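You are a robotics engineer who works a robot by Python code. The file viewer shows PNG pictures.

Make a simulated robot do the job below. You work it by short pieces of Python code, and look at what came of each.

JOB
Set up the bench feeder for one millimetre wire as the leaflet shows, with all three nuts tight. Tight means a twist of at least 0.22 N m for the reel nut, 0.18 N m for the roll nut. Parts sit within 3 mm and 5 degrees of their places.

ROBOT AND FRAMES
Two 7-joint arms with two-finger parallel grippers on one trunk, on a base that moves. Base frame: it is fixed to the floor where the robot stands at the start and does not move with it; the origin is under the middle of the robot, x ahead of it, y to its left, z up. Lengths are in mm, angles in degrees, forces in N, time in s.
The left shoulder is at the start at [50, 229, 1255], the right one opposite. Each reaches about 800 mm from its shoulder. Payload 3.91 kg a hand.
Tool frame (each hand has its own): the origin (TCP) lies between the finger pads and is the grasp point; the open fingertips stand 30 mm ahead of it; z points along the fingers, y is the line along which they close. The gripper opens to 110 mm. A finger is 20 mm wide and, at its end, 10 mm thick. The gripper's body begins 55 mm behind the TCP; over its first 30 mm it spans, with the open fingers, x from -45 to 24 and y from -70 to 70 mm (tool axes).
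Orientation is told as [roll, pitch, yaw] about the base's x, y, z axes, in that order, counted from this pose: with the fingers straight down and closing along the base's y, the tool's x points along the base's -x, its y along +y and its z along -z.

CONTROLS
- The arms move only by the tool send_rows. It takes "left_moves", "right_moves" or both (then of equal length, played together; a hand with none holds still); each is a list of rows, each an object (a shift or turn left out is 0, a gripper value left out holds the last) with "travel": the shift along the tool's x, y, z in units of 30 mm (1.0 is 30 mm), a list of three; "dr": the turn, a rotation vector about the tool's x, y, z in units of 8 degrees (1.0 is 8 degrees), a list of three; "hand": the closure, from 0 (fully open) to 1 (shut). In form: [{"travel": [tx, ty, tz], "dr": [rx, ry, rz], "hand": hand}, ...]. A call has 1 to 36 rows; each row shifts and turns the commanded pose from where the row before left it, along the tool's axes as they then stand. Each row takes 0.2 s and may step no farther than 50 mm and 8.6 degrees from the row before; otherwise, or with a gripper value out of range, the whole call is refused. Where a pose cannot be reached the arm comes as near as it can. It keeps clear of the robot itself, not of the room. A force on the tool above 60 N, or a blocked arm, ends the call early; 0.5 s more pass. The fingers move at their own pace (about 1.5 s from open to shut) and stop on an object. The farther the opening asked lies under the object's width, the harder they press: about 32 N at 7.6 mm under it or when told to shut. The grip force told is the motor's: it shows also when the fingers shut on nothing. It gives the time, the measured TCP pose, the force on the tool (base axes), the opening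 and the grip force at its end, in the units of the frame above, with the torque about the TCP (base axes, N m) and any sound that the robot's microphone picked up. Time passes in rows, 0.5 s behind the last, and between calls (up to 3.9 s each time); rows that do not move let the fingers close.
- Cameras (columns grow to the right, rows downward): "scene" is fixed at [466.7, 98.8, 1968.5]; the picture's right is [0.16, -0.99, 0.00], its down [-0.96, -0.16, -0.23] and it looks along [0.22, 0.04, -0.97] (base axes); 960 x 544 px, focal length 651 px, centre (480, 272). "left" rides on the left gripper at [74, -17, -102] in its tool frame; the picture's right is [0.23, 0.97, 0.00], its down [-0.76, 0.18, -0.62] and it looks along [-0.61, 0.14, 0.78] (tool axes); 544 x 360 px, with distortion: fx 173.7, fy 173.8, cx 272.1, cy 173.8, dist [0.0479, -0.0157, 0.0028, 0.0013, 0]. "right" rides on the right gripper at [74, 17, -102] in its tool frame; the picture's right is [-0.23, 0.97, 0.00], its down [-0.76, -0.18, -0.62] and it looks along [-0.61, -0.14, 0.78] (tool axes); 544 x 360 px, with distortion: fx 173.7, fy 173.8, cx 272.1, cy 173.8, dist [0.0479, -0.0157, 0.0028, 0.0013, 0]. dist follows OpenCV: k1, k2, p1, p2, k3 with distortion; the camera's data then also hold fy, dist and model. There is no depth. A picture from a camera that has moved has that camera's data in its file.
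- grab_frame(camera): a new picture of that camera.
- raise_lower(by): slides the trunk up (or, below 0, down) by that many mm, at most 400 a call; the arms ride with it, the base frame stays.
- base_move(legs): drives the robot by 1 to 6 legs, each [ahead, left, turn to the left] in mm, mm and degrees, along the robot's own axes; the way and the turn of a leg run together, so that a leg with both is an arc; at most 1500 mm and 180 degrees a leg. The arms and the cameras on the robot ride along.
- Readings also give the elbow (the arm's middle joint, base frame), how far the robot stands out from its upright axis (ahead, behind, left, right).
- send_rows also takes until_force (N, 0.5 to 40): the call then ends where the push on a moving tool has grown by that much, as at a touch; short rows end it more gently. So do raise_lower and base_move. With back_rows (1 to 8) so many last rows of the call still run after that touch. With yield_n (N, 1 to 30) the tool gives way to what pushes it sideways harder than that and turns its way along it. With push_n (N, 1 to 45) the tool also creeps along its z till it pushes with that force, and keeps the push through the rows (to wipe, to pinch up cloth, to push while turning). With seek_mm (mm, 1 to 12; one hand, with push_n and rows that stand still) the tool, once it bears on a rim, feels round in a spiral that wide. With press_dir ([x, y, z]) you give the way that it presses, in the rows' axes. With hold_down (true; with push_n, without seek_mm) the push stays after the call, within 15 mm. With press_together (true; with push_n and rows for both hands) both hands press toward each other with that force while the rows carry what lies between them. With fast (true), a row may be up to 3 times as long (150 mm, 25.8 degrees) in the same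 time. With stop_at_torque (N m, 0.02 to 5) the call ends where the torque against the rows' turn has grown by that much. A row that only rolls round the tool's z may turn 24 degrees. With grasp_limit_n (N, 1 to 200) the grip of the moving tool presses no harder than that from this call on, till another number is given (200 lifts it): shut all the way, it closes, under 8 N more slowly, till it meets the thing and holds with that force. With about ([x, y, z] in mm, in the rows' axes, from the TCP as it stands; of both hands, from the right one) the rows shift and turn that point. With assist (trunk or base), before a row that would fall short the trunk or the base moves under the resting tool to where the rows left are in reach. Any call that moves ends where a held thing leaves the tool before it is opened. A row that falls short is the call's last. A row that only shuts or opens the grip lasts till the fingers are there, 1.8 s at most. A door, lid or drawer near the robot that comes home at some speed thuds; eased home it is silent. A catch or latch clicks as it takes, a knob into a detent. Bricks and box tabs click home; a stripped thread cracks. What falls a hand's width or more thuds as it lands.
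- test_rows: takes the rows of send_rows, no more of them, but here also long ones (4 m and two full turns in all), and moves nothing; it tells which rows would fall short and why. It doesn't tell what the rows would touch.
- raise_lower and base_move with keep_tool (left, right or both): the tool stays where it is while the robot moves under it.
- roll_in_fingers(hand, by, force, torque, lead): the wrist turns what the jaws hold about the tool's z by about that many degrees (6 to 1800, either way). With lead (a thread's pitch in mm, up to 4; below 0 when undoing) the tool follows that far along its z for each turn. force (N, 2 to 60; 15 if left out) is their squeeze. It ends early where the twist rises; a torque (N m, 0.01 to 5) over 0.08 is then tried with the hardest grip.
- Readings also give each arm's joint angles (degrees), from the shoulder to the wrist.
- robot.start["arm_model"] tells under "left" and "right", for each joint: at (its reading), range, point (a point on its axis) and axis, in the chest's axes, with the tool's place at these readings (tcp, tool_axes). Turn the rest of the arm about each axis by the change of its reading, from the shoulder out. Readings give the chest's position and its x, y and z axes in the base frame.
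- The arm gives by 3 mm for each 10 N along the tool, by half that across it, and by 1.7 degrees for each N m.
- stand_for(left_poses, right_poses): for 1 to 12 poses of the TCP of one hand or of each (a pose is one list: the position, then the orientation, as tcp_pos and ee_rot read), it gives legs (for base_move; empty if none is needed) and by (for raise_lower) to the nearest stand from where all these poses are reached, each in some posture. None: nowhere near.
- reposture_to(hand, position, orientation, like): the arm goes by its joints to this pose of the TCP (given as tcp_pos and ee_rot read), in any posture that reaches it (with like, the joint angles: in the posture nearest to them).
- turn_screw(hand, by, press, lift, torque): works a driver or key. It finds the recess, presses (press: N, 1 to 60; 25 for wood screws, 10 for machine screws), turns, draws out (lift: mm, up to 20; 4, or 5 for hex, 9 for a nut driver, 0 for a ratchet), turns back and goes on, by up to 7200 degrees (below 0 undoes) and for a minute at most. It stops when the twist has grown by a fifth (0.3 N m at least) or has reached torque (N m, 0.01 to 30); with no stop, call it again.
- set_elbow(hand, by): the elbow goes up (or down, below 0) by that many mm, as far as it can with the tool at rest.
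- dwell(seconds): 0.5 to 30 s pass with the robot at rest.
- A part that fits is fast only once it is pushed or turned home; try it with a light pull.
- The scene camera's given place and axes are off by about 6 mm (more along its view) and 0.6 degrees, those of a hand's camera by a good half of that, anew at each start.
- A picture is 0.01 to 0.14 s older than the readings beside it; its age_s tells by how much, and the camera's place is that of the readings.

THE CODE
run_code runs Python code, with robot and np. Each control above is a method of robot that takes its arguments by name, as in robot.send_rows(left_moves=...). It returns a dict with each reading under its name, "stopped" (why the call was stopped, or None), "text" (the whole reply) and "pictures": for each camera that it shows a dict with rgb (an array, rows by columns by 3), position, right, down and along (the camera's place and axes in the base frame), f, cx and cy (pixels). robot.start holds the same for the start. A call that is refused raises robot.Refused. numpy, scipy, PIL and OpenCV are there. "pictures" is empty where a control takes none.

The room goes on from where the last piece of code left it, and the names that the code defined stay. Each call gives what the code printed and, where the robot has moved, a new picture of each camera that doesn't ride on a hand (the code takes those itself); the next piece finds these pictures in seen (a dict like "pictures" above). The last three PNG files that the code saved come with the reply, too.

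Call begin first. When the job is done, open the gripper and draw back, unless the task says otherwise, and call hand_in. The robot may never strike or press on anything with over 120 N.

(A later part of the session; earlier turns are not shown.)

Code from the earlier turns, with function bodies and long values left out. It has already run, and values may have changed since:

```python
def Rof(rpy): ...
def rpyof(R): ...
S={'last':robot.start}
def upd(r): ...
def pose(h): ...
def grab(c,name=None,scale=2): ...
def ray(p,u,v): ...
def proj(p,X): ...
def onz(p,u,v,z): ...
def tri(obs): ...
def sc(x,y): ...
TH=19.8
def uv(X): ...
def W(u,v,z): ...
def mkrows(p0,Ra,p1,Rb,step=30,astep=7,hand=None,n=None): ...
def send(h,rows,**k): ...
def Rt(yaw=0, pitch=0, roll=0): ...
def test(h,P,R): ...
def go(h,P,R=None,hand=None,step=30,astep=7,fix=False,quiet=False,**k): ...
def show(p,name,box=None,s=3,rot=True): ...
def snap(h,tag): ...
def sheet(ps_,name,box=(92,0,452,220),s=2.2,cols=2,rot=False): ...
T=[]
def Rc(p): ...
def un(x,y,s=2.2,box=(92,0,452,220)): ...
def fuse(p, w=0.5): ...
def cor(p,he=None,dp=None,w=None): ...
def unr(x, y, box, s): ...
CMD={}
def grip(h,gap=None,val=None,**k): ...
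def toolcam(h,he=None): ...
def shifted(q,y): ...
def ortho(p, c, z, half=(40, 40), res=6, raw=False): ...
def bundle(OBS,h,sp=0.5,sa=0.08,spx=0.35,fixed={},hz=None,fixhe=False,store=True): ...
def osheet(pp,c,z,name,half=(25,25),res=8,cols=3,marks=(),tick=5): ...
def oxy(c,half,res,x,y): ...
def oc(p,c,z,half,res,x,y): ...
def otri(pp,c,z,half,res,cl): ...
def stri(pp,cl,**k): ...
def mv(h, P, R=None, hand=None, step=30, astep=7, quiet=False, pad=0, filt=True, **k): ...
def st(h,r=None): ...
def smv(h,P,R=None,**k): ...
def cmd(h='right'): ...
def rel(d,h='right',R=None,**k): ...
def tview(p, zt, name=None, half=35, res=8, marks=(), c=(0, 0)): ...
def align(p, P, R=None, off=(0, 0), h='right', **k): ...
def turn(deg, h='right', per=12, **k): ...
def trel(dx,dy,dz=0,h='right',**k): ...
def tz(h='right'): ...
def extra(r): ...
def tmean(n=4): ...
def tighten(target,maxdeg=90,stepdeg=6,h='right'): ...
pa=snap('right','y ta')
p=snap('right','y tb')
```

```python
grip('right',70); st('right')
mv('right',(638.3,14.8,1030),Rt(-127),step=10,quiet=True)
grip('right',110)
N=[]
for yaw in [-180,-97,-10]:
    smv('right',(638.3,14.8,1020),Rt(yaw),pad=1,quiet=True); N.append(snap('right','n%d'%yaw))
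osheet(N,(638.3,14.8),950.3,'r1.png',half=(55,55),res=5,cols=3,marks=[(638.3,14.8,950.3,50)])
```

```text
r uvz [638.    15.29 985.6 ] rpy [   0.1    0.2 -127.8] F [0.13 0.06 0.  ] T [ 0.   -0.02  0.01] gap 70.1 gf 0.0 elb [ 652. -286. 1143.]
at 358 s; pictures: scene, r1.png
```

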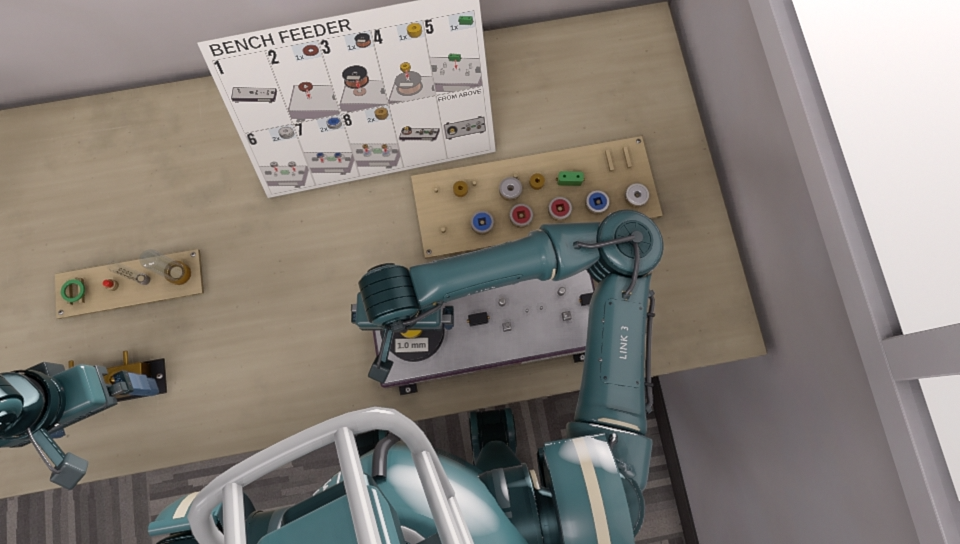

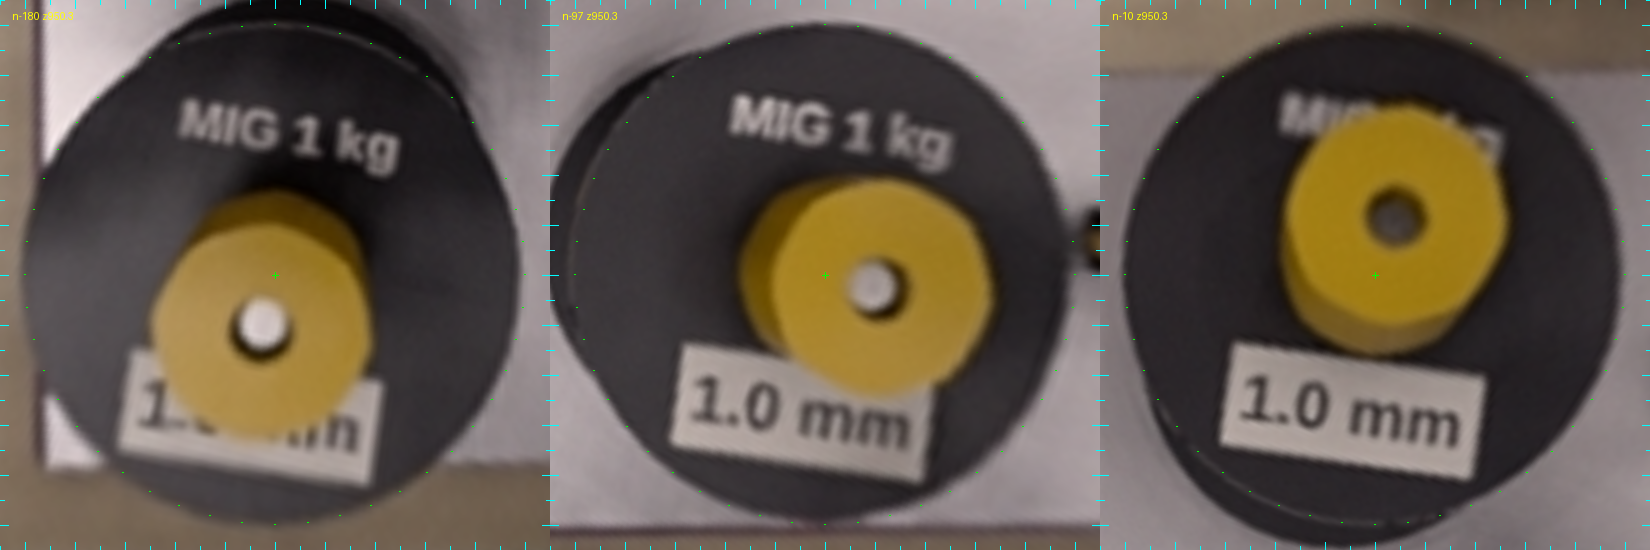

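```python
a=(N,(638.3,14.8),950.3,(55,55),5)
print('nut top',otri(*a,[(262,330),(879,288),(1396,216)]))
print('stud top',otri(*a,[(262,321),(871,286),(1393,225)]))
print('label LL',otri(*a,[(118,451),(670,445),(1220,444)]))
print('label LR',otri(*a,[(370,486),(922,482),(1472,480)]))
print('label UL',otri(*a,[(133,349),(684,343),(1235,342)]))
```

```text
nut top (array([639.11,  15.01, 972.27]), [0.3, 0.3, 0.1])
stud top (array([639.03,  15.09, 969.39]), [0.2, 0.2, 0.2])
label LL (array([604.19,  45.8 , 951.44]), [0.4, 0.4, 0.1])
label LR (array([597.  ,  -4.27, 951.4 ]), [0.2, 0.2, 0.1])
label UL (array([624.44,  42.89, 951.37]), [0.4, 0.5, 0.2])
at 358 s; pictures: none, as the robot has not moved
```

```python
smv('right',(638.6,14.9,1020),Rt(-98),quiet=True)
smv('right',(638.6,14.9,985),Rt(-98),step=10,quiet=True)
p=snap('right','rr'); align(p,(638.6,14.9),quiet=True)
r=rel((0,0,-28),step=4,until_force=4)
if not r['stopped']:
    grip('right',val=1,grasp_limit_n=15); send('right',[{}]*3); st('right')
    for i in range(3):
        r=turn(-3,per=0.6,stop_at_torque=0.6); st('right')
        if r['stopped']: break
    p=snap('right','rr2')
    osheet([p],(638.3,14.8),951,'r1.png',half=(55,55),res=6,cols=1,marks=[(638.3,14.8,951,50)])
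```

```text
shift [-1.75  0.07  0.  ]
r uvz [638.21  16.17 955.8 ] rpy [ -0.3  -0.1 -97.9] F [ 0.07  0.19 -0.4 ] T [ 0.02 -0.02 -0.03] gap 109.6 gf 0.1 elb [ 647. -284. 1127.]
r uvz [638.25  15.09 955.  ] rpy [  0.2  -0.2 -98. ] F [ 2.71 -0.44 -0.1 ] T [ 0.01 -0.01  0.03] gap 95.2 gf 12.8 elb [ 649. -285. 1129.]
r uvz [638.25  15.09 955.  ] rpy [  0.2  -0.1 -97.4] F [ 0.15 -0.16 -0.8 ] T [-0.01  0.    0.03] gap 95.2 gf 12.4 elb [ 649. -285. 1129.]
   >> ['stopped in row 4 (right hand): the torque grew by the amount asked; the commanded pose is now the measured one']
at 367 s; pictures: scene, r1.png
```

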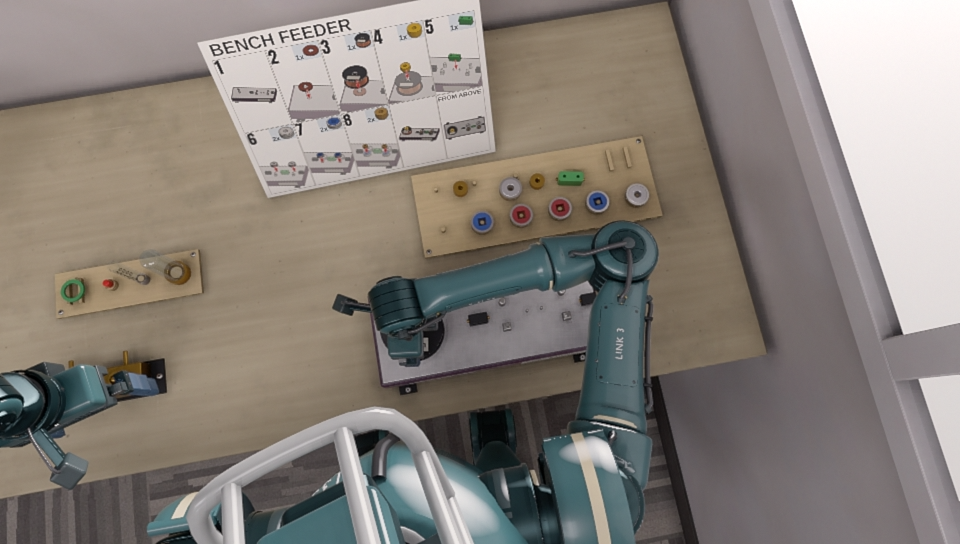

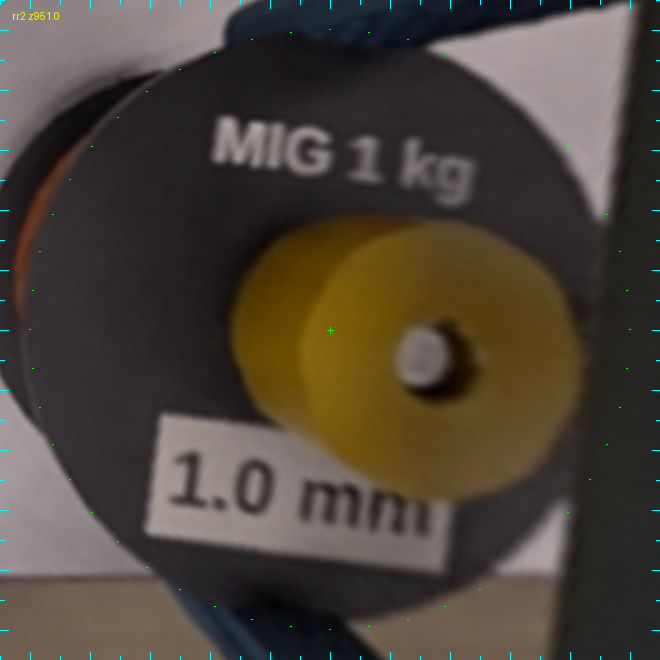

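```python
grip('right',110)
mv('right',(638.6,14.9,986),Rt(-130),step=6,astep=6,quiet=True)
grip('right',54); mv('right',(638.6,14.9,986),Rt(-130),quiet=True,pad=1)
p=snap('right','y c'); print(uv(cor(p)['t']))
tview(p,13.7,'r1.png',half=30,res=12,marks=[(0,0,19),(0,0,5.4)])
```

```text
[639.26  16.15 986.04]
at 373 s; pictures: scene, r1.png
```

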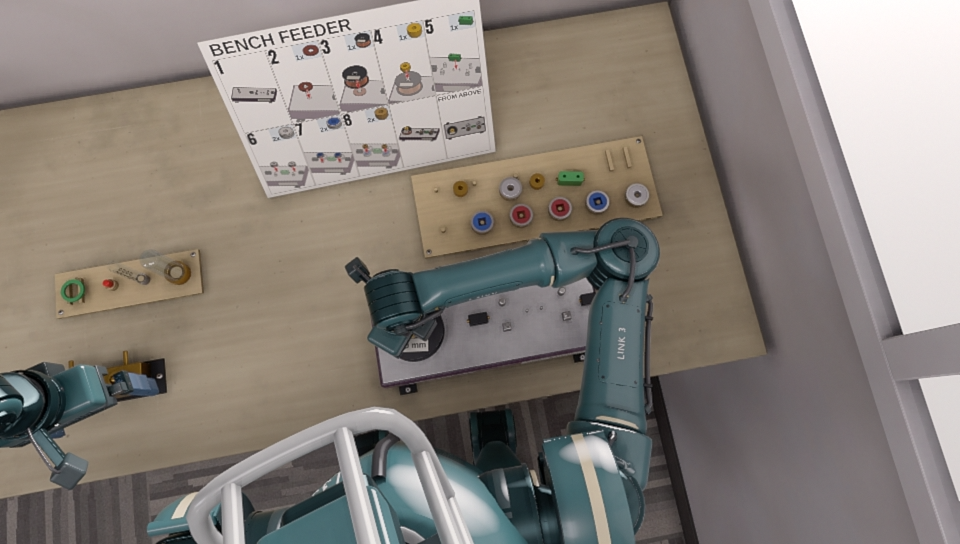

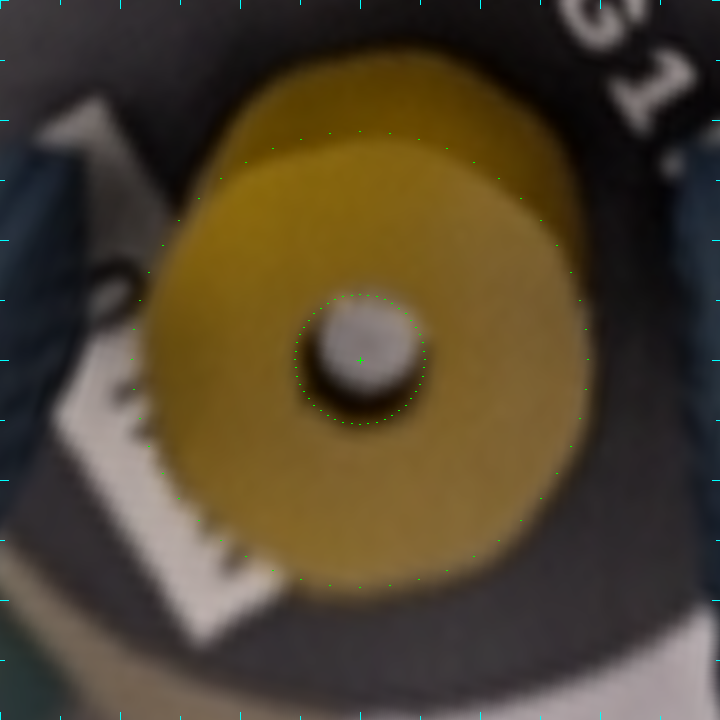

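```python
trel(-0.4,0.4,quiet=True)
grip('right',val=1,grasp_limit_n=200); send('right',[{}]*2)
for d in [8,8,14,20,40,40]:
    r=turn(-d,per=2 if d<20 else 4); print(d,'Tz',tz(),'yaw',r['right_ee_rot'][2]-TH,uv(np.array(r['right_wrist_force'])),extra(r))
    if r['stopped']: break
grip('right',110)
p=snap('right','y loose')
osheet([p],(638.3,14.8),951,'r1.png',half=(55,55),res=6,cols=1,marks=[(638.3,14.8,951,50)])
```

```text
8 Tz -0.48 yaw -123.3 [-2.76  0.89  0.  ] []
8 Tz -0.38 yaw -115.2 [-2.97  1.49  0.8 ] []
14 Tz -0.32 yaw -100.7 [-0.22 -0.03 -0.2 ] []
20 Tz -0.23 yaw -80.5 [-0.13  1.11  0.1 ] []
40 Tz -0.14 yaw -40.400000000000006 [ 1.48  0.85 -0.6 ] []
40 Tz -0.06 yaw -0.10000000000000142 [ 3.83  2.66 -0.3 ] []
at 387 s; pictures: scene, r1.png
```

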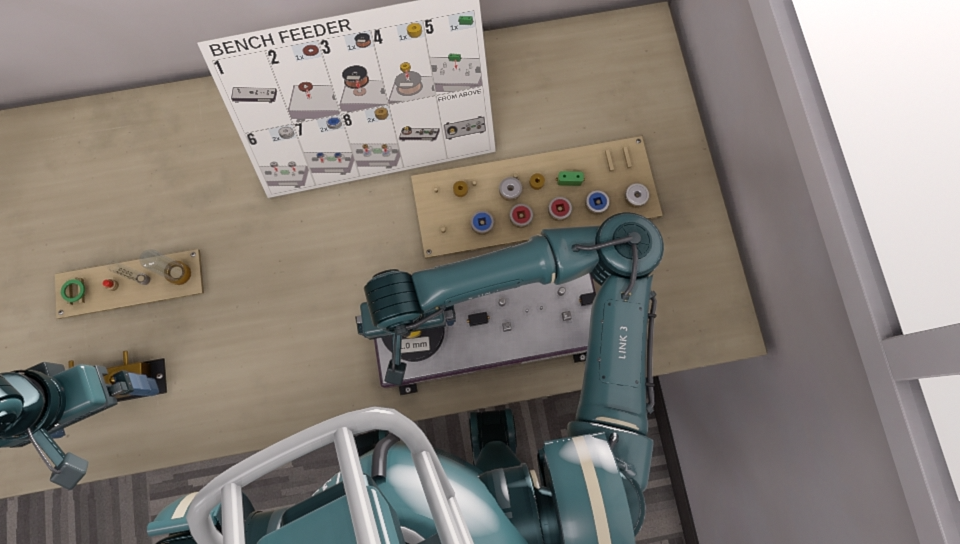

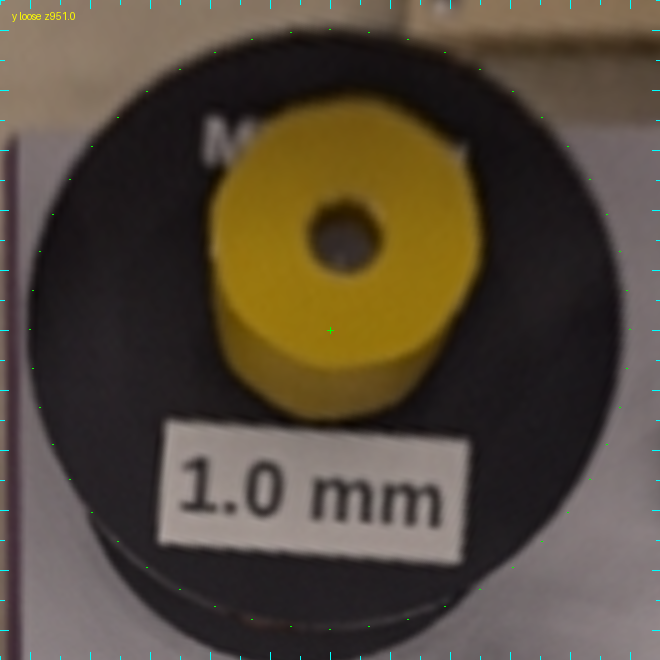

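```python
r=mv('right',(638.6,14.9,957),Rt(0),step=4,until_force=4)
if not r['stopped']:
    grip('right',val=1,grasp_limit_n=15); send('right',[{}]*3); st('right')
    r=turn(-9.5,per=1,stop_at_torque=0.5); st('right')
    grip('right',110)
    mv('right',(638.6,14.9,986),Rt(0),step=6,quiet=True)
    grip('right',54); mv('right',(638.6,14.9,986),Rt(0),quiet=True,pad=1)
    p=snap('right','rr3')
    osheet([p],(638.3,14.8),951,'r2.png',half=(55,55),res=6,cols=1,marks=[(638.3,14.8,951,50)])
    tview(p,13.2,'r1.png',half=30,res=12,marks=[(0,0,19),(0,0,5.4)])
```

```text
r uvz [635.09  15.49 956.4 ] rpy [ 0.2 -0.1 -0.6] F [-1.05 -0.26 -0.2 ] T [-0.01  0.    0.02] gap 109.6 gf 0.0 elb [ 652. -289. 1141.]
r uvz [635.13  15.9  956.5 ] rpy [ 0.3  0.3 -0.4] F [ 0.91  2.54 -0.8 ] T [-0.04 -0.01  0.01] gap 100.0 gf 12.8 elb [ 650. -287. 1138.]
r uvz [635.31  15.51 956.5 ] rpy [0.1 0.4 9. ] F [-0.19 -1.42  0.9 ] T [-0.1  -0.03 -0.05] gap 100.0 gf 12.6 elb [ 652. -287. 1142.]
at 398 s; pictures: scene, r2.png, r1.png
```

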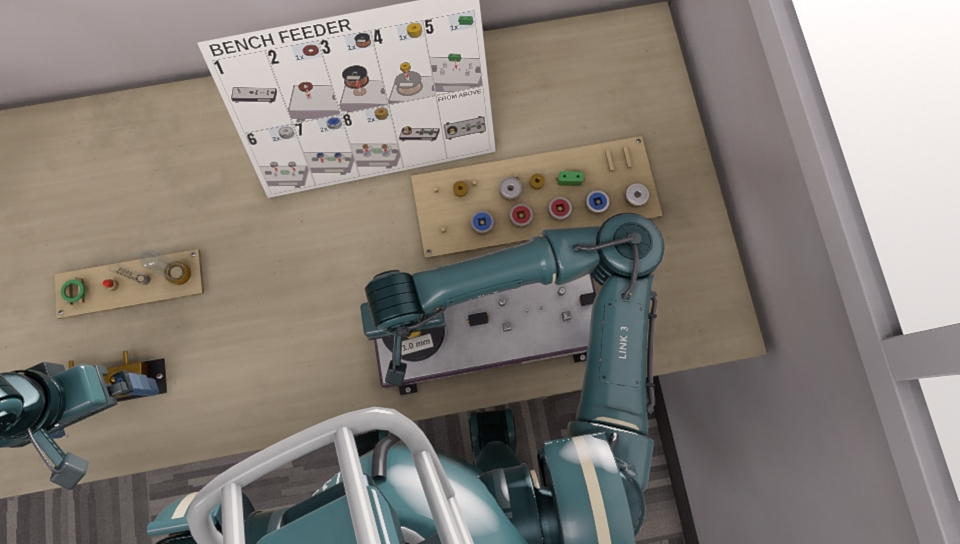

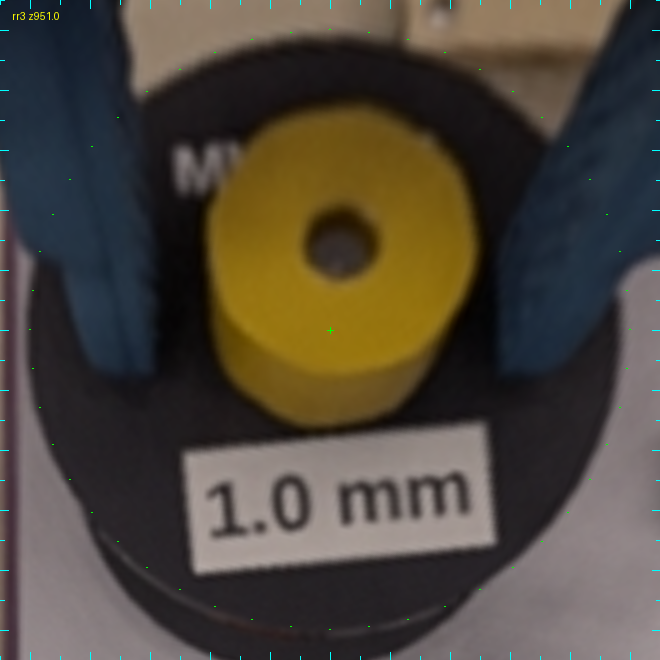

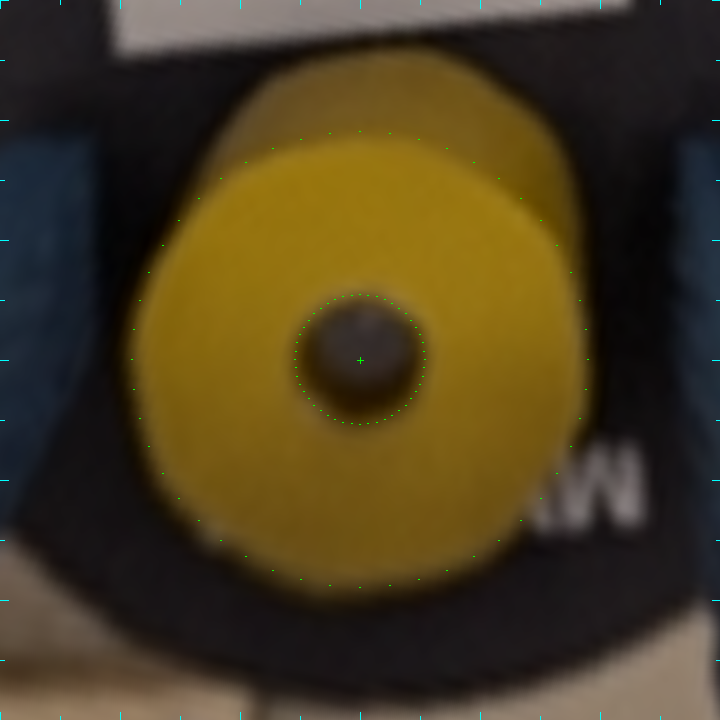

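```python
def tighten(target,steps,h='right',per=2):
    tot=0
    for d in steps:
        r=turn(d,per=per if d<20 else 4,stop_at_torque=0.5); tot+=d
        t=tz(); y=r[h+'_ee_rot'][2]-TH
        print(tot,'yaw %.1f'%y,'Tz %.2f'%t,'F',uv(np.array(r[h+'_wrist_force'])),'gap',r[h+'_finger_gap'],'z',r[h+'_tcp_pos'][2],extra(r) or '')
        if t>=target or r['stopped'] or extra(r): break
    return t
grip('right',val=1,grasp_limit_n=200); send('right',[{}]*2)
tighten(0.40,[40,30,12,10,8,8,6,6,6,6])
grip('right',70); st('right')
mv('right',(638.6,14.9,1025),Rt(-100),step=8,quiet=True)
p=snap('right','y final')
osheet([p],(638.3,14.8),951,'r1.png',half=(55,55),res=6,cols=1,marks=[(638.3,14.8,951,50),(639,15,972.2,19)])
```

```text
40 yaw -39.8 Tz 0.15 F [ 0.18 -0.38  0.6 ] gap 36.9 z 985.8 
70 yaw -69.8 Tz 0.23 F [-2.46  1.74  0.6 ] gap 36.9 z 985.7 
82 yaw -81.6 Tz 0.29 F [-2.76  0.89  0.1 ] gap 36.9 z 985.7 
92 yaw -91.9 Tz 0.16 F [-0.26 -0.44 -3.7 ] gap 36.9 z 985.7 
100 yaw -99.4 Tz 0.35 F [-3.2   1.15 -0.1 ] gap 36.9 z 985.6 
108 yaw -107.4 Tz 0.44 F [-3.68  1.    0.5 ] gap 36.9 z 985.6 
r uvz [637.9   15.01 985.5 ] rpy [   0.1    0.1 -108. ] F [ 0.18  1.1  -0.7 ] T [-0.04 -0.01  0.  ] gap 69.8 gf 0.1 elb [ 650. -283. 1136.]
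at 412 s; pictures: scene, r1.png
```

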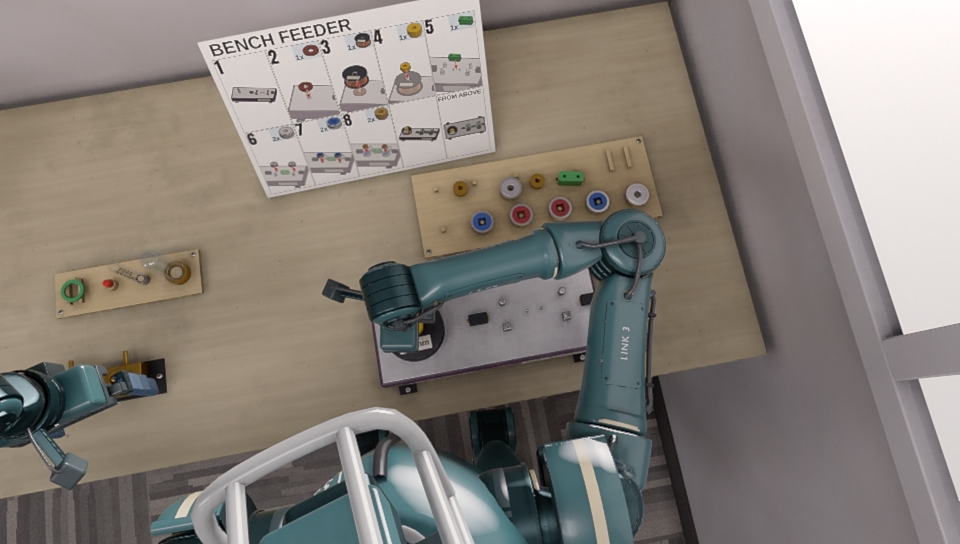

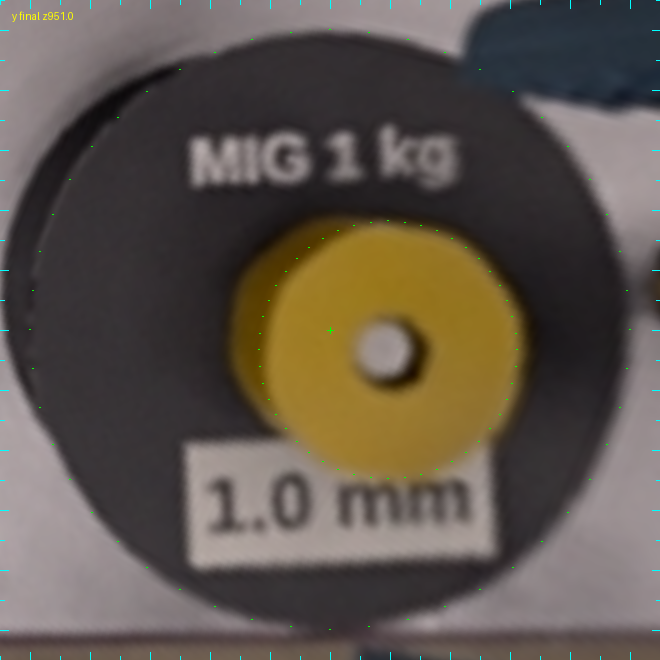

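```python
smv('right',(760,-200,1025),Rt(-100),quiet=True)
r=upd(robot.base_move(legs=[[-40,0,0]])); CMD.clear(); print(uv(np.array(list(r['robot x, y, heading'][:2])+[0])),r['stopped'])
for P in [(866,-298,890),(882,-102,890),(814,-411,890),(619.7,-235,930),(619.7,-235,1000)]: print(P,test('right',P,Rt(-100)))
smv('right',(866,-298.1,960),Rt(-101.6),hand=1-36/110,quiet=True)
smv('right',(866,-298.1,925),Rt(-101.6),pad=1)
p=snap('right','g pre'); print(uv(cor(p)['t']))
osheet([p,T[0],T[3],T[5]],(866,-298.1),882.8,'r1.png',half=(30,38),res=9,cols=2,marks=[(868.39,-286.44,882.8,3),(863.6,-309.79,882.8,3)])
print('nozL',stri(T,[(371,356),(1233,352),(478,751),(1256,677),None,None]))
print('nozR',stri(T,[None,None,None,None,(408,998),(1038,1128)]))
```

```text
[277.03  50.34   0.  ] None
(866, -298, 890) every row is in reach
(882, -102, 890) every row is in reach
(814, -411, 890) every row is in reach
(619.7, -235, 930) every row is in reach
(619.7, -235, 1000) every row is in reach
r uvz [ 867.04 -295.57  925.1 ] rpy [   0.1    0.1 -102. ] F [-0.1  -0.28  0.1 ] T [ 0.   -0.02  0.01] gap 35.7 gf 0.1 elb [ 575. -358. 1124.]
[ 866.8  -296.57  925.34]
nozL (array([ 870.89, -274.75,  868.1 ]), [0.3, 0.3, 0.5, 0.5])
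nozR (array([ 860.88, -321.8 ,  869.04]), [0.0, 0.0])
at 418 s; pictures: scene, r1.png
```

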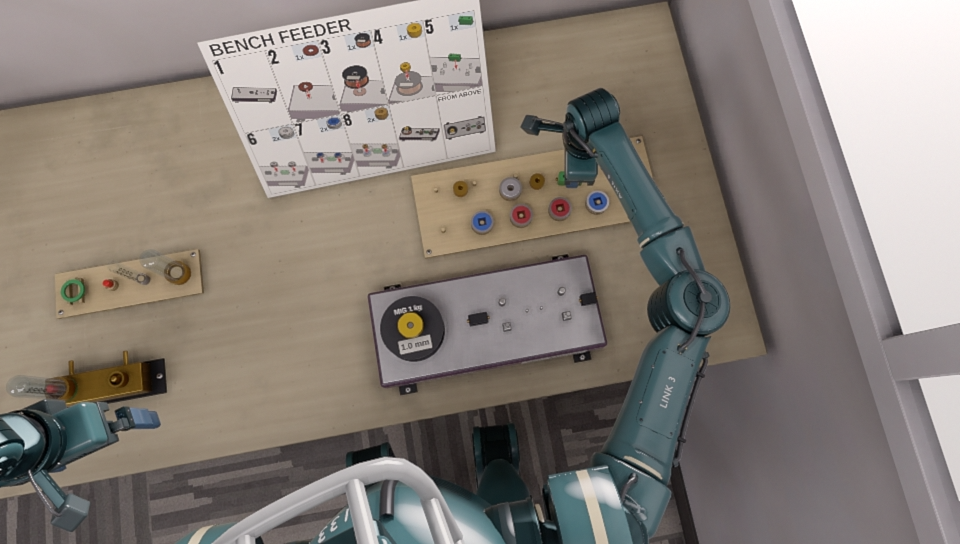

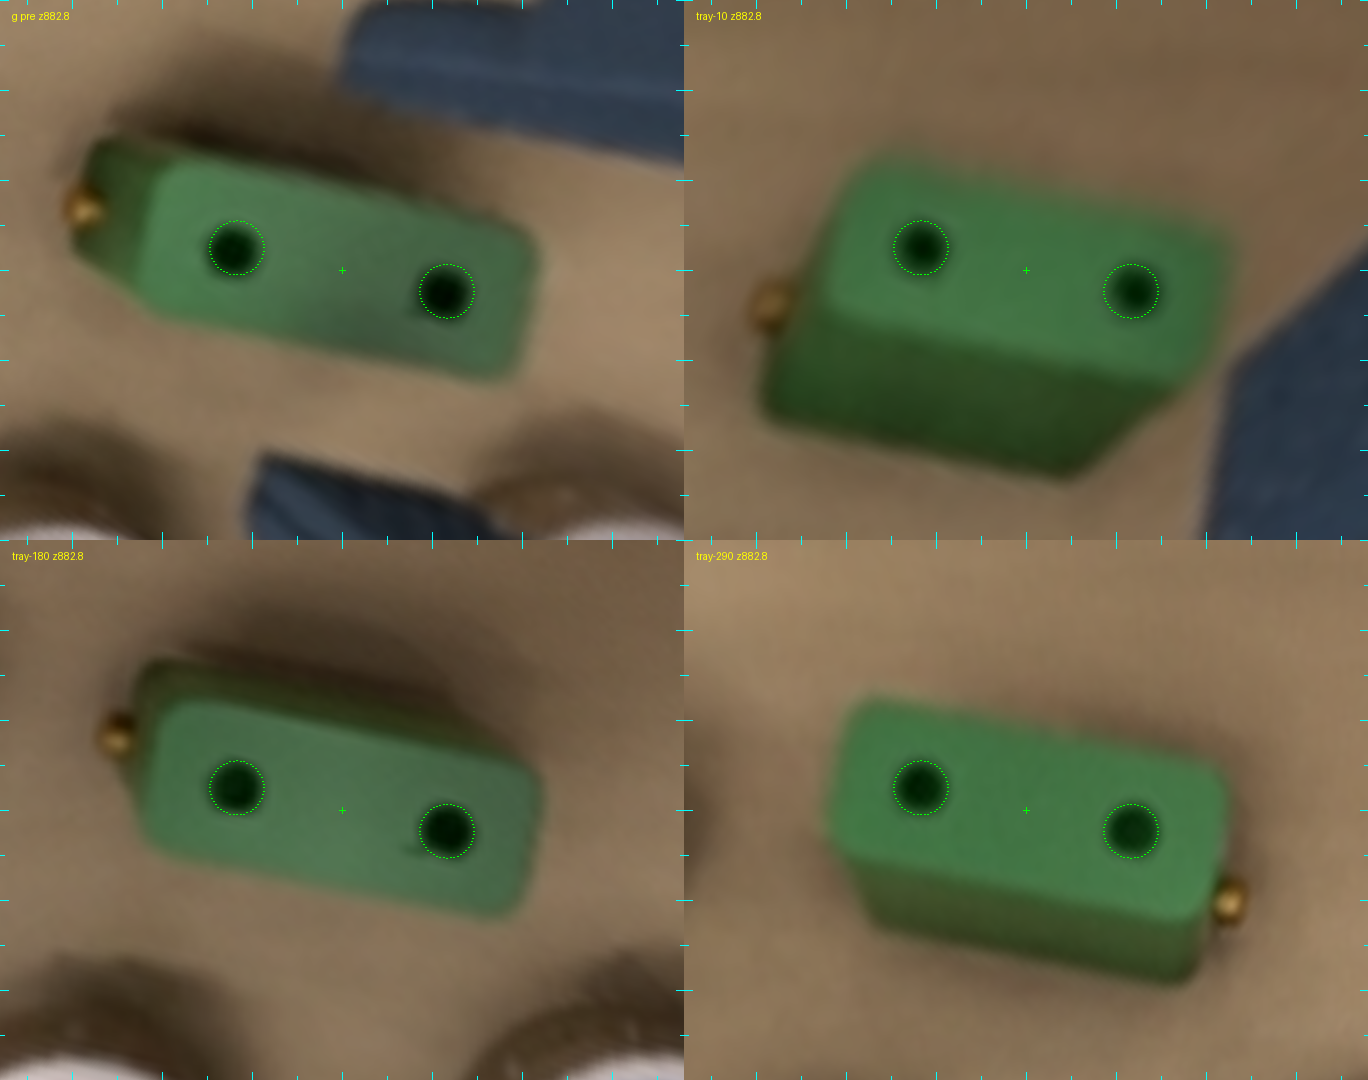

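```python
align(p,(865.9,-298.0),R=Rt(-101.6))
r=rel((0,0,-32),step=4,until_force=4)
if not r['stopped']:
    r=grip('right',val=1,grasp_limit_n=20); send('right',[{}]); st('right')
    p=snap('right','g grip'); zg=uv(cor(p)['t'])[2]; print(zg)
    rel((0,0,25),step=6)
    p=snap('right','g up')
    tview(p,zg-882.8,'r1.png',half=32,res=12,marks=[(12,0,3),(-12,0,3)])
```

```text
shift [-0.93 -1.42  0.  ]
r uvz [ 866.7  -297.68  925.  ] rpy [   0.2    0.1 -102. ] F [-0.33  0.86 -0.4 ] T [-0.   -0.01 -0.01] gap 35.7 gf 0.0 elb [ 573. -360. 1125.]
r uvz [ 866.77 -300.15  893.  ] rpy [  -0.1    0.  -101.5] F [-0.42 -0.27 -0.3 ] T [-0.02 -0.   -0.01] gap 35.7 gf 0.1 elb [ 572. -355. 1112.]
r uvz [ 866.68 -300.12  892.8 ] rpy [  -0.1    0.  -101.5] F [ 0.38 -0.14 -0.6 ] T [0.03 0.02 0.  ] gap 17.4 gf 19.5 elb [ 572. -355. 1112.]
892.8651655301444
r uvz [ 866.51 -300.59  917.3 ] rpy [  -0.1    0.  -101.5] F [-0.97 -0.93 -0.5 ] T [-0.    0.02 -0.02] gap 17.4 gf 18.8 elb [ 572. -358. 1119.]
at 424 s; pictures: scene, r1.png
```

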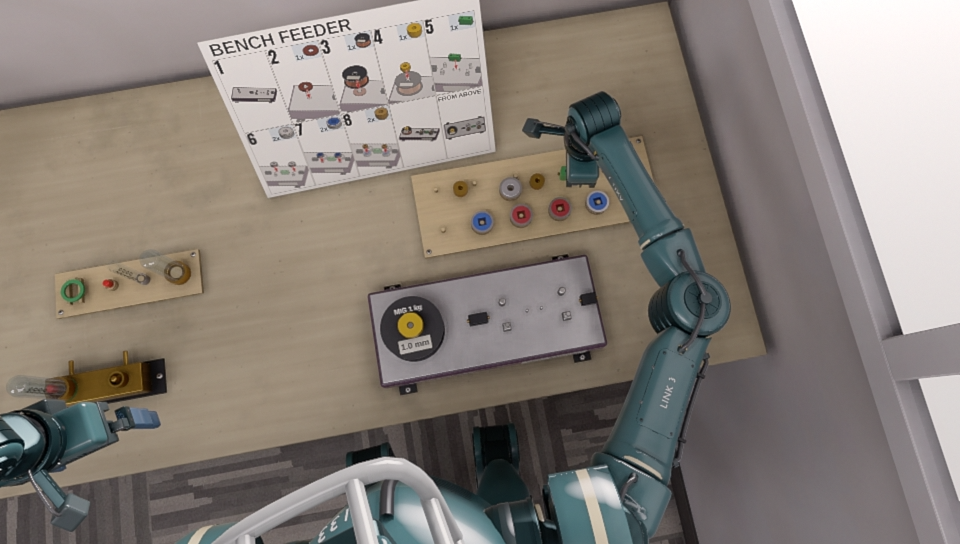

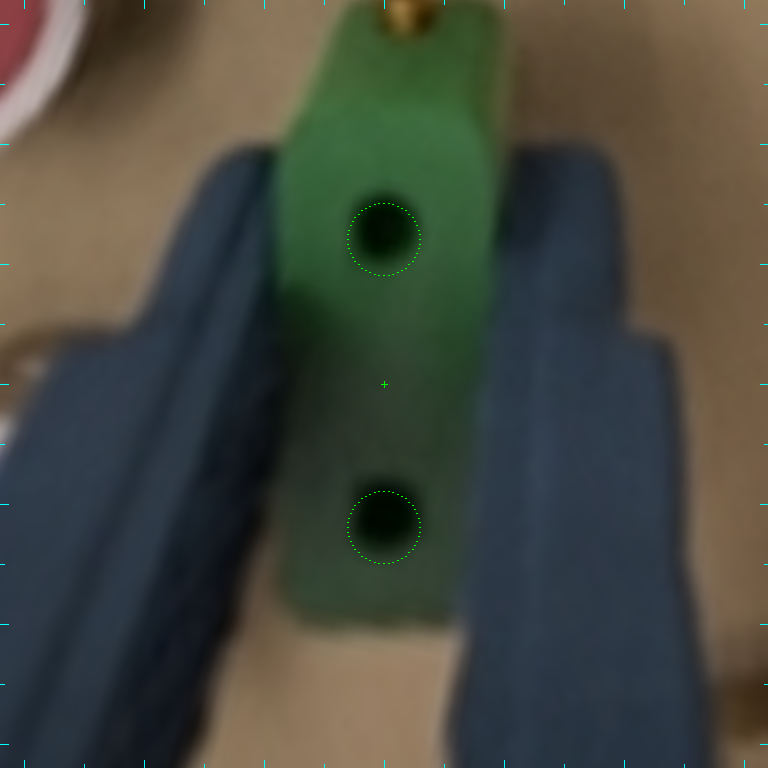

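```python
FE=dict(idl1=(660.4,-134.9,919.1),idl2=(661.1,-234.9,919.1),st1=(619.1,-135.15,927.5),st2=(619.7,-235.2,927.7),pin1=(639.67,-172.9,909.5),pin2=(640.0,-197.0,909.5))
FM=[FE['idl1']+(4.5,),FE['idl2']+(4.5,),FE['st1']+(3.6,),FE['st2']+(3.6,),FE['pin1']+(2,),FE['pin2']+(2,),(660.4,-134.9,899.7,6),(661.1,-234.9,899.7,6),(619.1,-135.15,899.7,6.6,0.5),(619.7,-235.2,899.7,6.6,0.5),(639.14,-108,909.3,2.5),(640.14,-261.75,909.5,2.5)]
smv('right',(840,-280,985),Rt(-100),quiet=True)
smv('right',(639.85,-186,985),Rt(-89.5),step=25,quiet=True)
smv('right',(639.85,-186,965),Rt(-89.5),step=10,quiet=True)
smv('right',(639.85,-186,950),Rt(-89.5),step=5,pad=1)
p=snap('right','g over'); print(uv(cor(p)['t']))
osheet([p],(640,-185),915,'r1.png',half=(45,85),res=9,cols=1,marks=FM)
```

```text
r uvz [ 639.39 -186.62  950.2 ] rpy [  0.2  -0.1 -89.5] F [ 0.89  0.11 -0.2 ] T [-0.01  0.    0.02] gap 17.4 gf 19.0 elb [ 482. -442. 1128.]
[ 638.96 -186.88  949.97]
at 429 s; pictures: scene, r1.png
```

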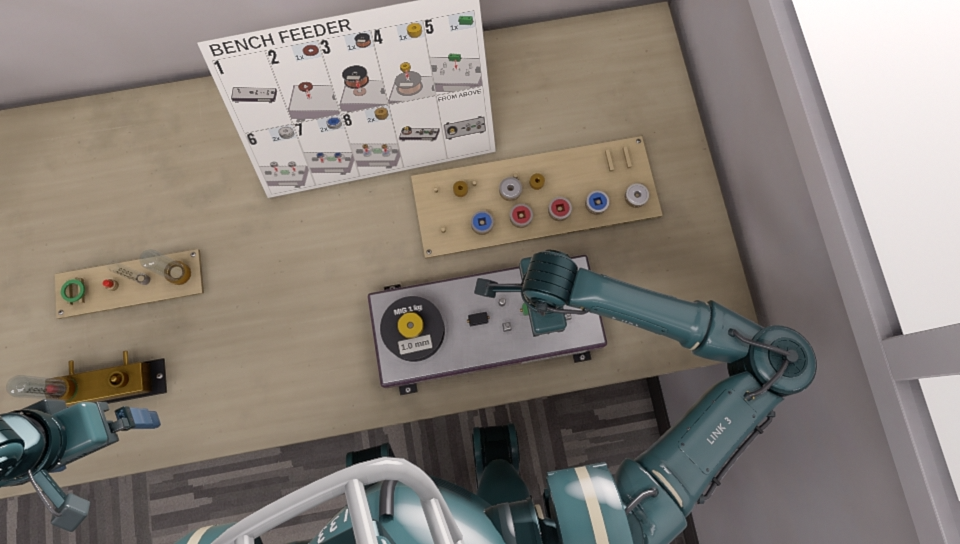

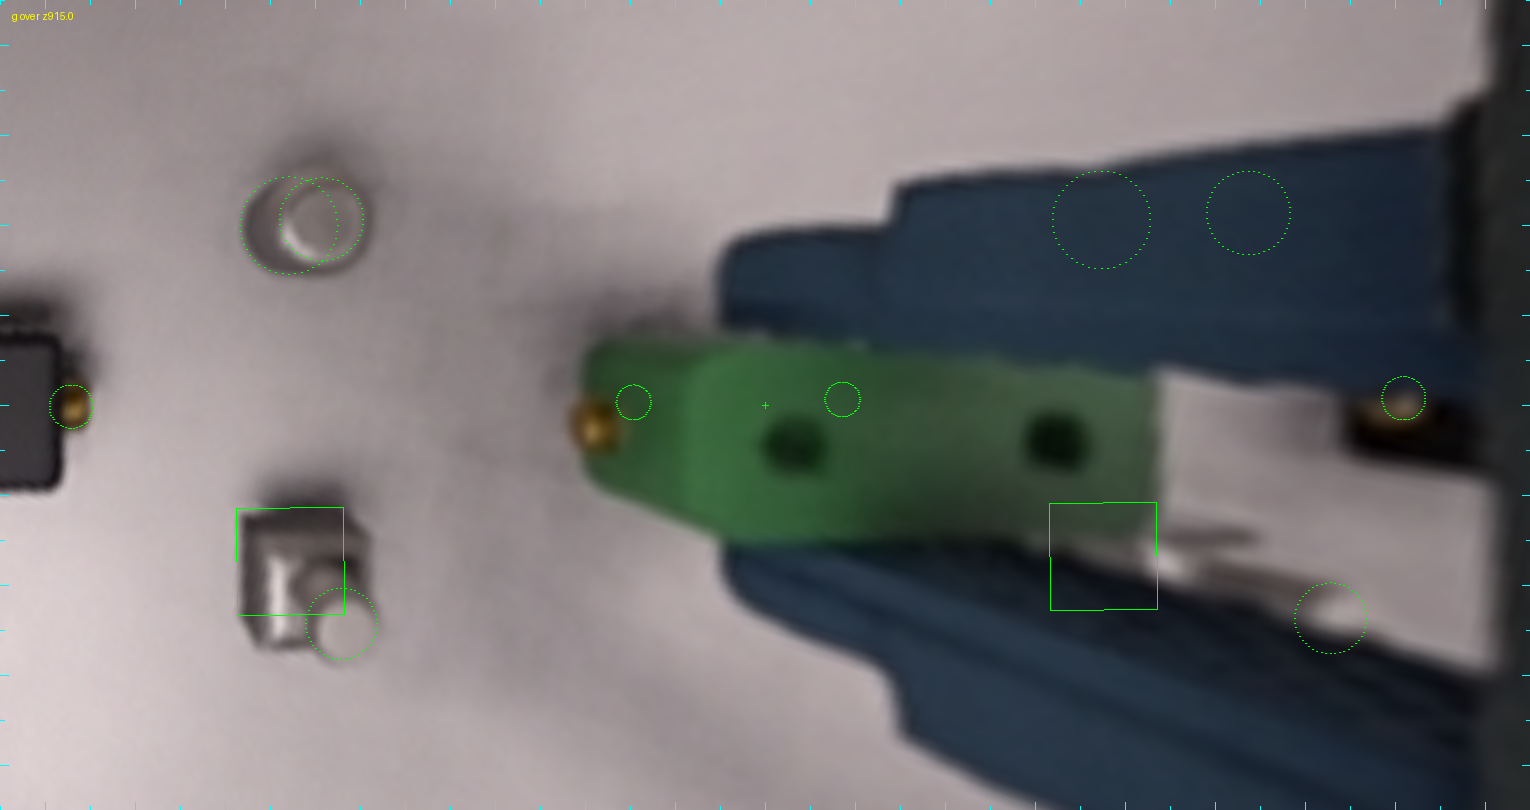

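```python
align(p,(639.4,-185.35),off=(1.0,0),quiet=True)
r=rel((0,0,-19),step=1,until_force=3)
p=snap('right','g touch'); print(uv(cor(p)['t']))
```

```text
shift [0.37 0.57 0.  ]
r uvz [ 639.37 -185.76  935.5 ] rpy [  0.1  -0.1 -89.6] F [-1.49  1.17 -0.4 ] T [ 0.01  0.06 -0.03] gap 17.4 gf 18.7 elb [ 483. -444. 1124.]
   >> ["stopped in row 17 (right hand): the force on the tool changed by as much as was asked; the commanded pose now lies on the row's line, as far along as the tool got"]
[ 639.93 -185.57  934.68]
at 434 s; pictures: scene
```

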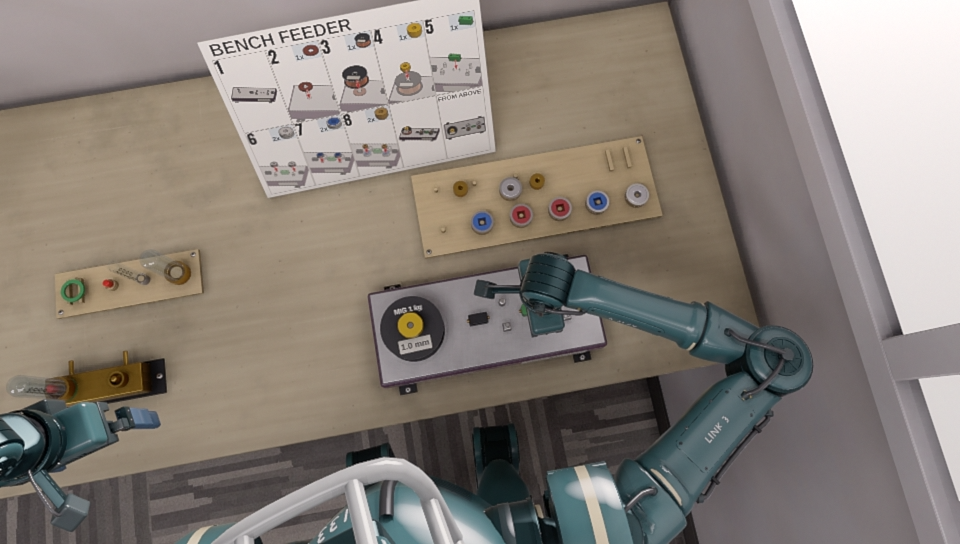

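```python
r=send('right',[{}]*8,push_n=12); CMD.pop('right',None); st('right')
p=snap('right','g push'); print(uv(cor(p)['t']))
tview(p,10.1,'r2.png',half=32,res=10,marks=[(13,0,3),(-11,0,3)])
grip('right',40); st('right')
rel((0,0,45),step=8,pad=1)
grip('right',60)
p=snap('right','g done')
GM=[(639.67,-172.9,924.2,3),(640,-197,924.2,3)]
osheet([p],(640,-185),915,'r1.png',half=(45,85),res=9,cols=1,marks=FM[:4]+FM[6:]+GM)
```

```text
r uvz [ 639.6  -185.74  934.2 ] rpy [  0.2   0.  -89.6] F [-4.72 -0.43 10.8 ] T [0.01 0.18 0.  ] gap 17.4 gf 19.3 elb [ 485. -440. 1121.]
[ 640.05 -185.53  933.74]
r uvz [ 639.56 -185.83  934.5 ] rpy [  0.2  -0.1 -89.6] F [-0.21  0.61  0.8 ] T [-0.01  0.04  0.02] gap 40.0 gf 0.0 elb [ 483. -445. 1122.]
r uvz [ 640.79 -186.27  973.6 ] rpy [  0.2  -0.1 -89.6] F [-0.35 -0.09  0.5 ] T [ 0.01 -0.03 -0.01] gap 40.0 gf 0.0 elb [ 483. -444. 1137.]
at 440 s; pictures: scene, r2.png, r1.png
```

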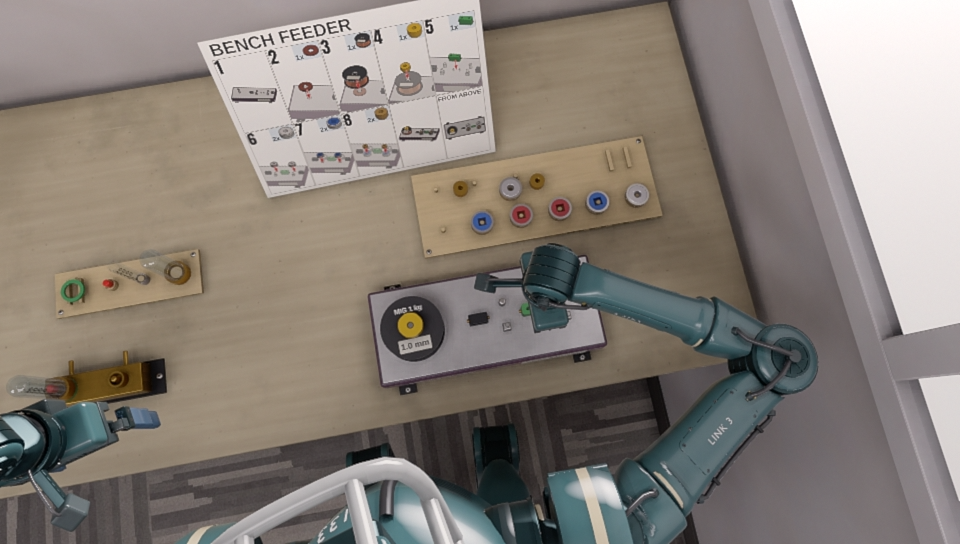

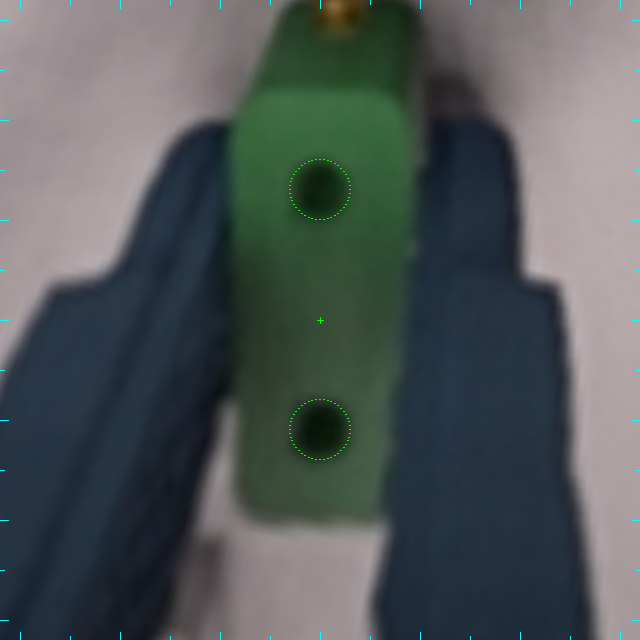

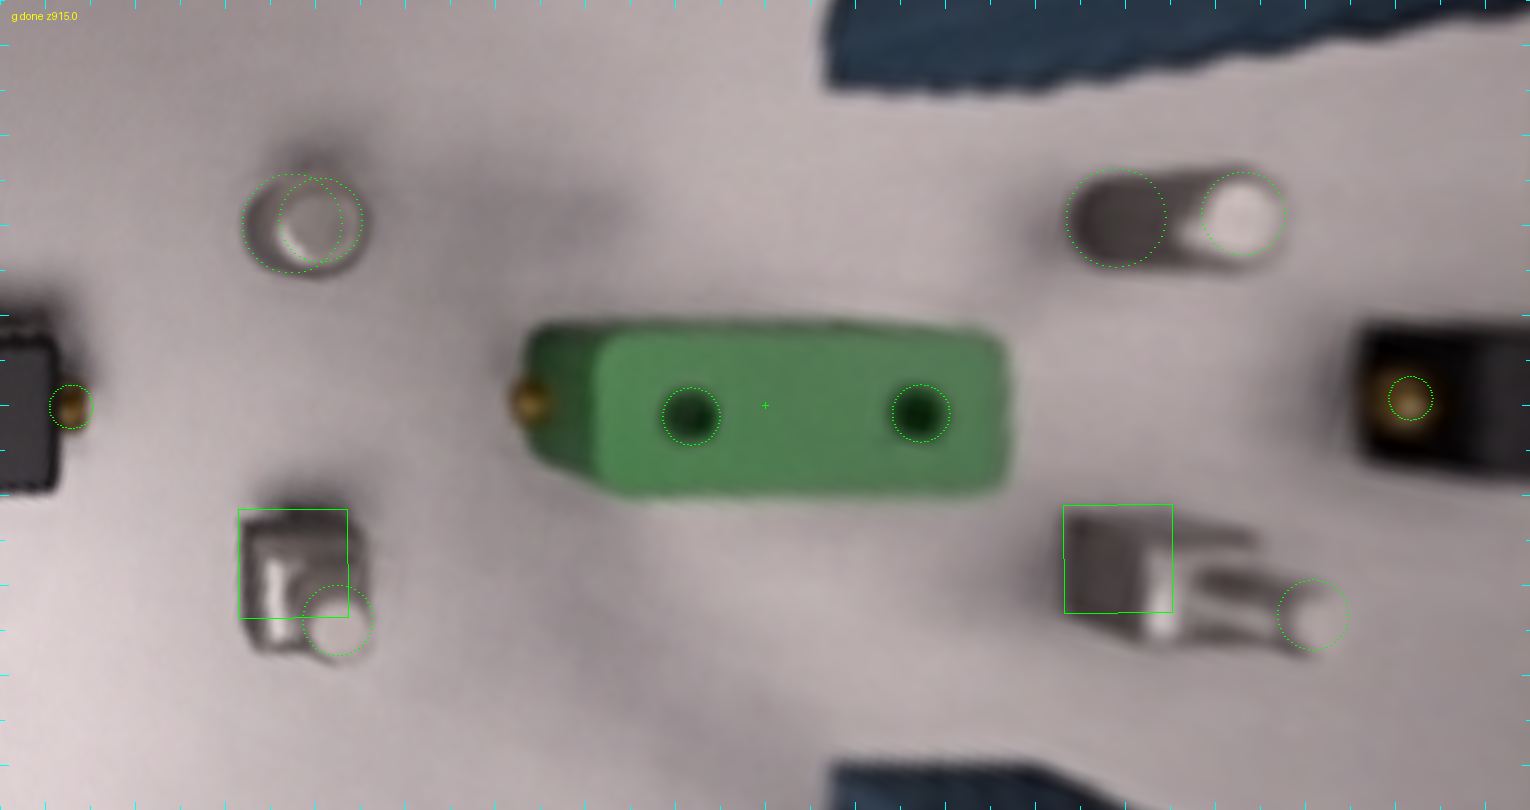

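```python
def offP(P,yaw,off):
    # TCP place (u,v) so that the tool point off lies over P
    d=uv(Rt(yaw)@np.array([off[0],off[1],0.])); return P[0]-d[0],P[1]-d[1]
smv('right',(760,-190,985),Rt(-150),quiet=True)
c=offP((866.2,-189),-213,(-3,0))
smv('right',(*c,950),Rt(-213),hand=1-50/110,quiet=True)
smv('right',(*c,915),Rt(-213),step=12,pad=1)
p=snap('right','i1 pre'); print(uv(cor(p)['t']))
osheet([p,T[2],T[1]],(866.2,-189),874,'r1.png',half=(35,35),res=8,cols=3,marks=[(866.2,-189,874,19),(866.2,-189,874,6.3)])
```

```text
r uvz [ 868.09 -190.52  912.4 ] rpy [  0.1   0.  146.9] F [-0.02 -0.63 -0.2 ] T [-0.04 -0.02  0.01] gap 50.1 gf 0.0 elb [ 596. -316. 1109.]
[ 867.96 -190.46  912.5 ]
at 445 s; pictures: scene, r1.png
```

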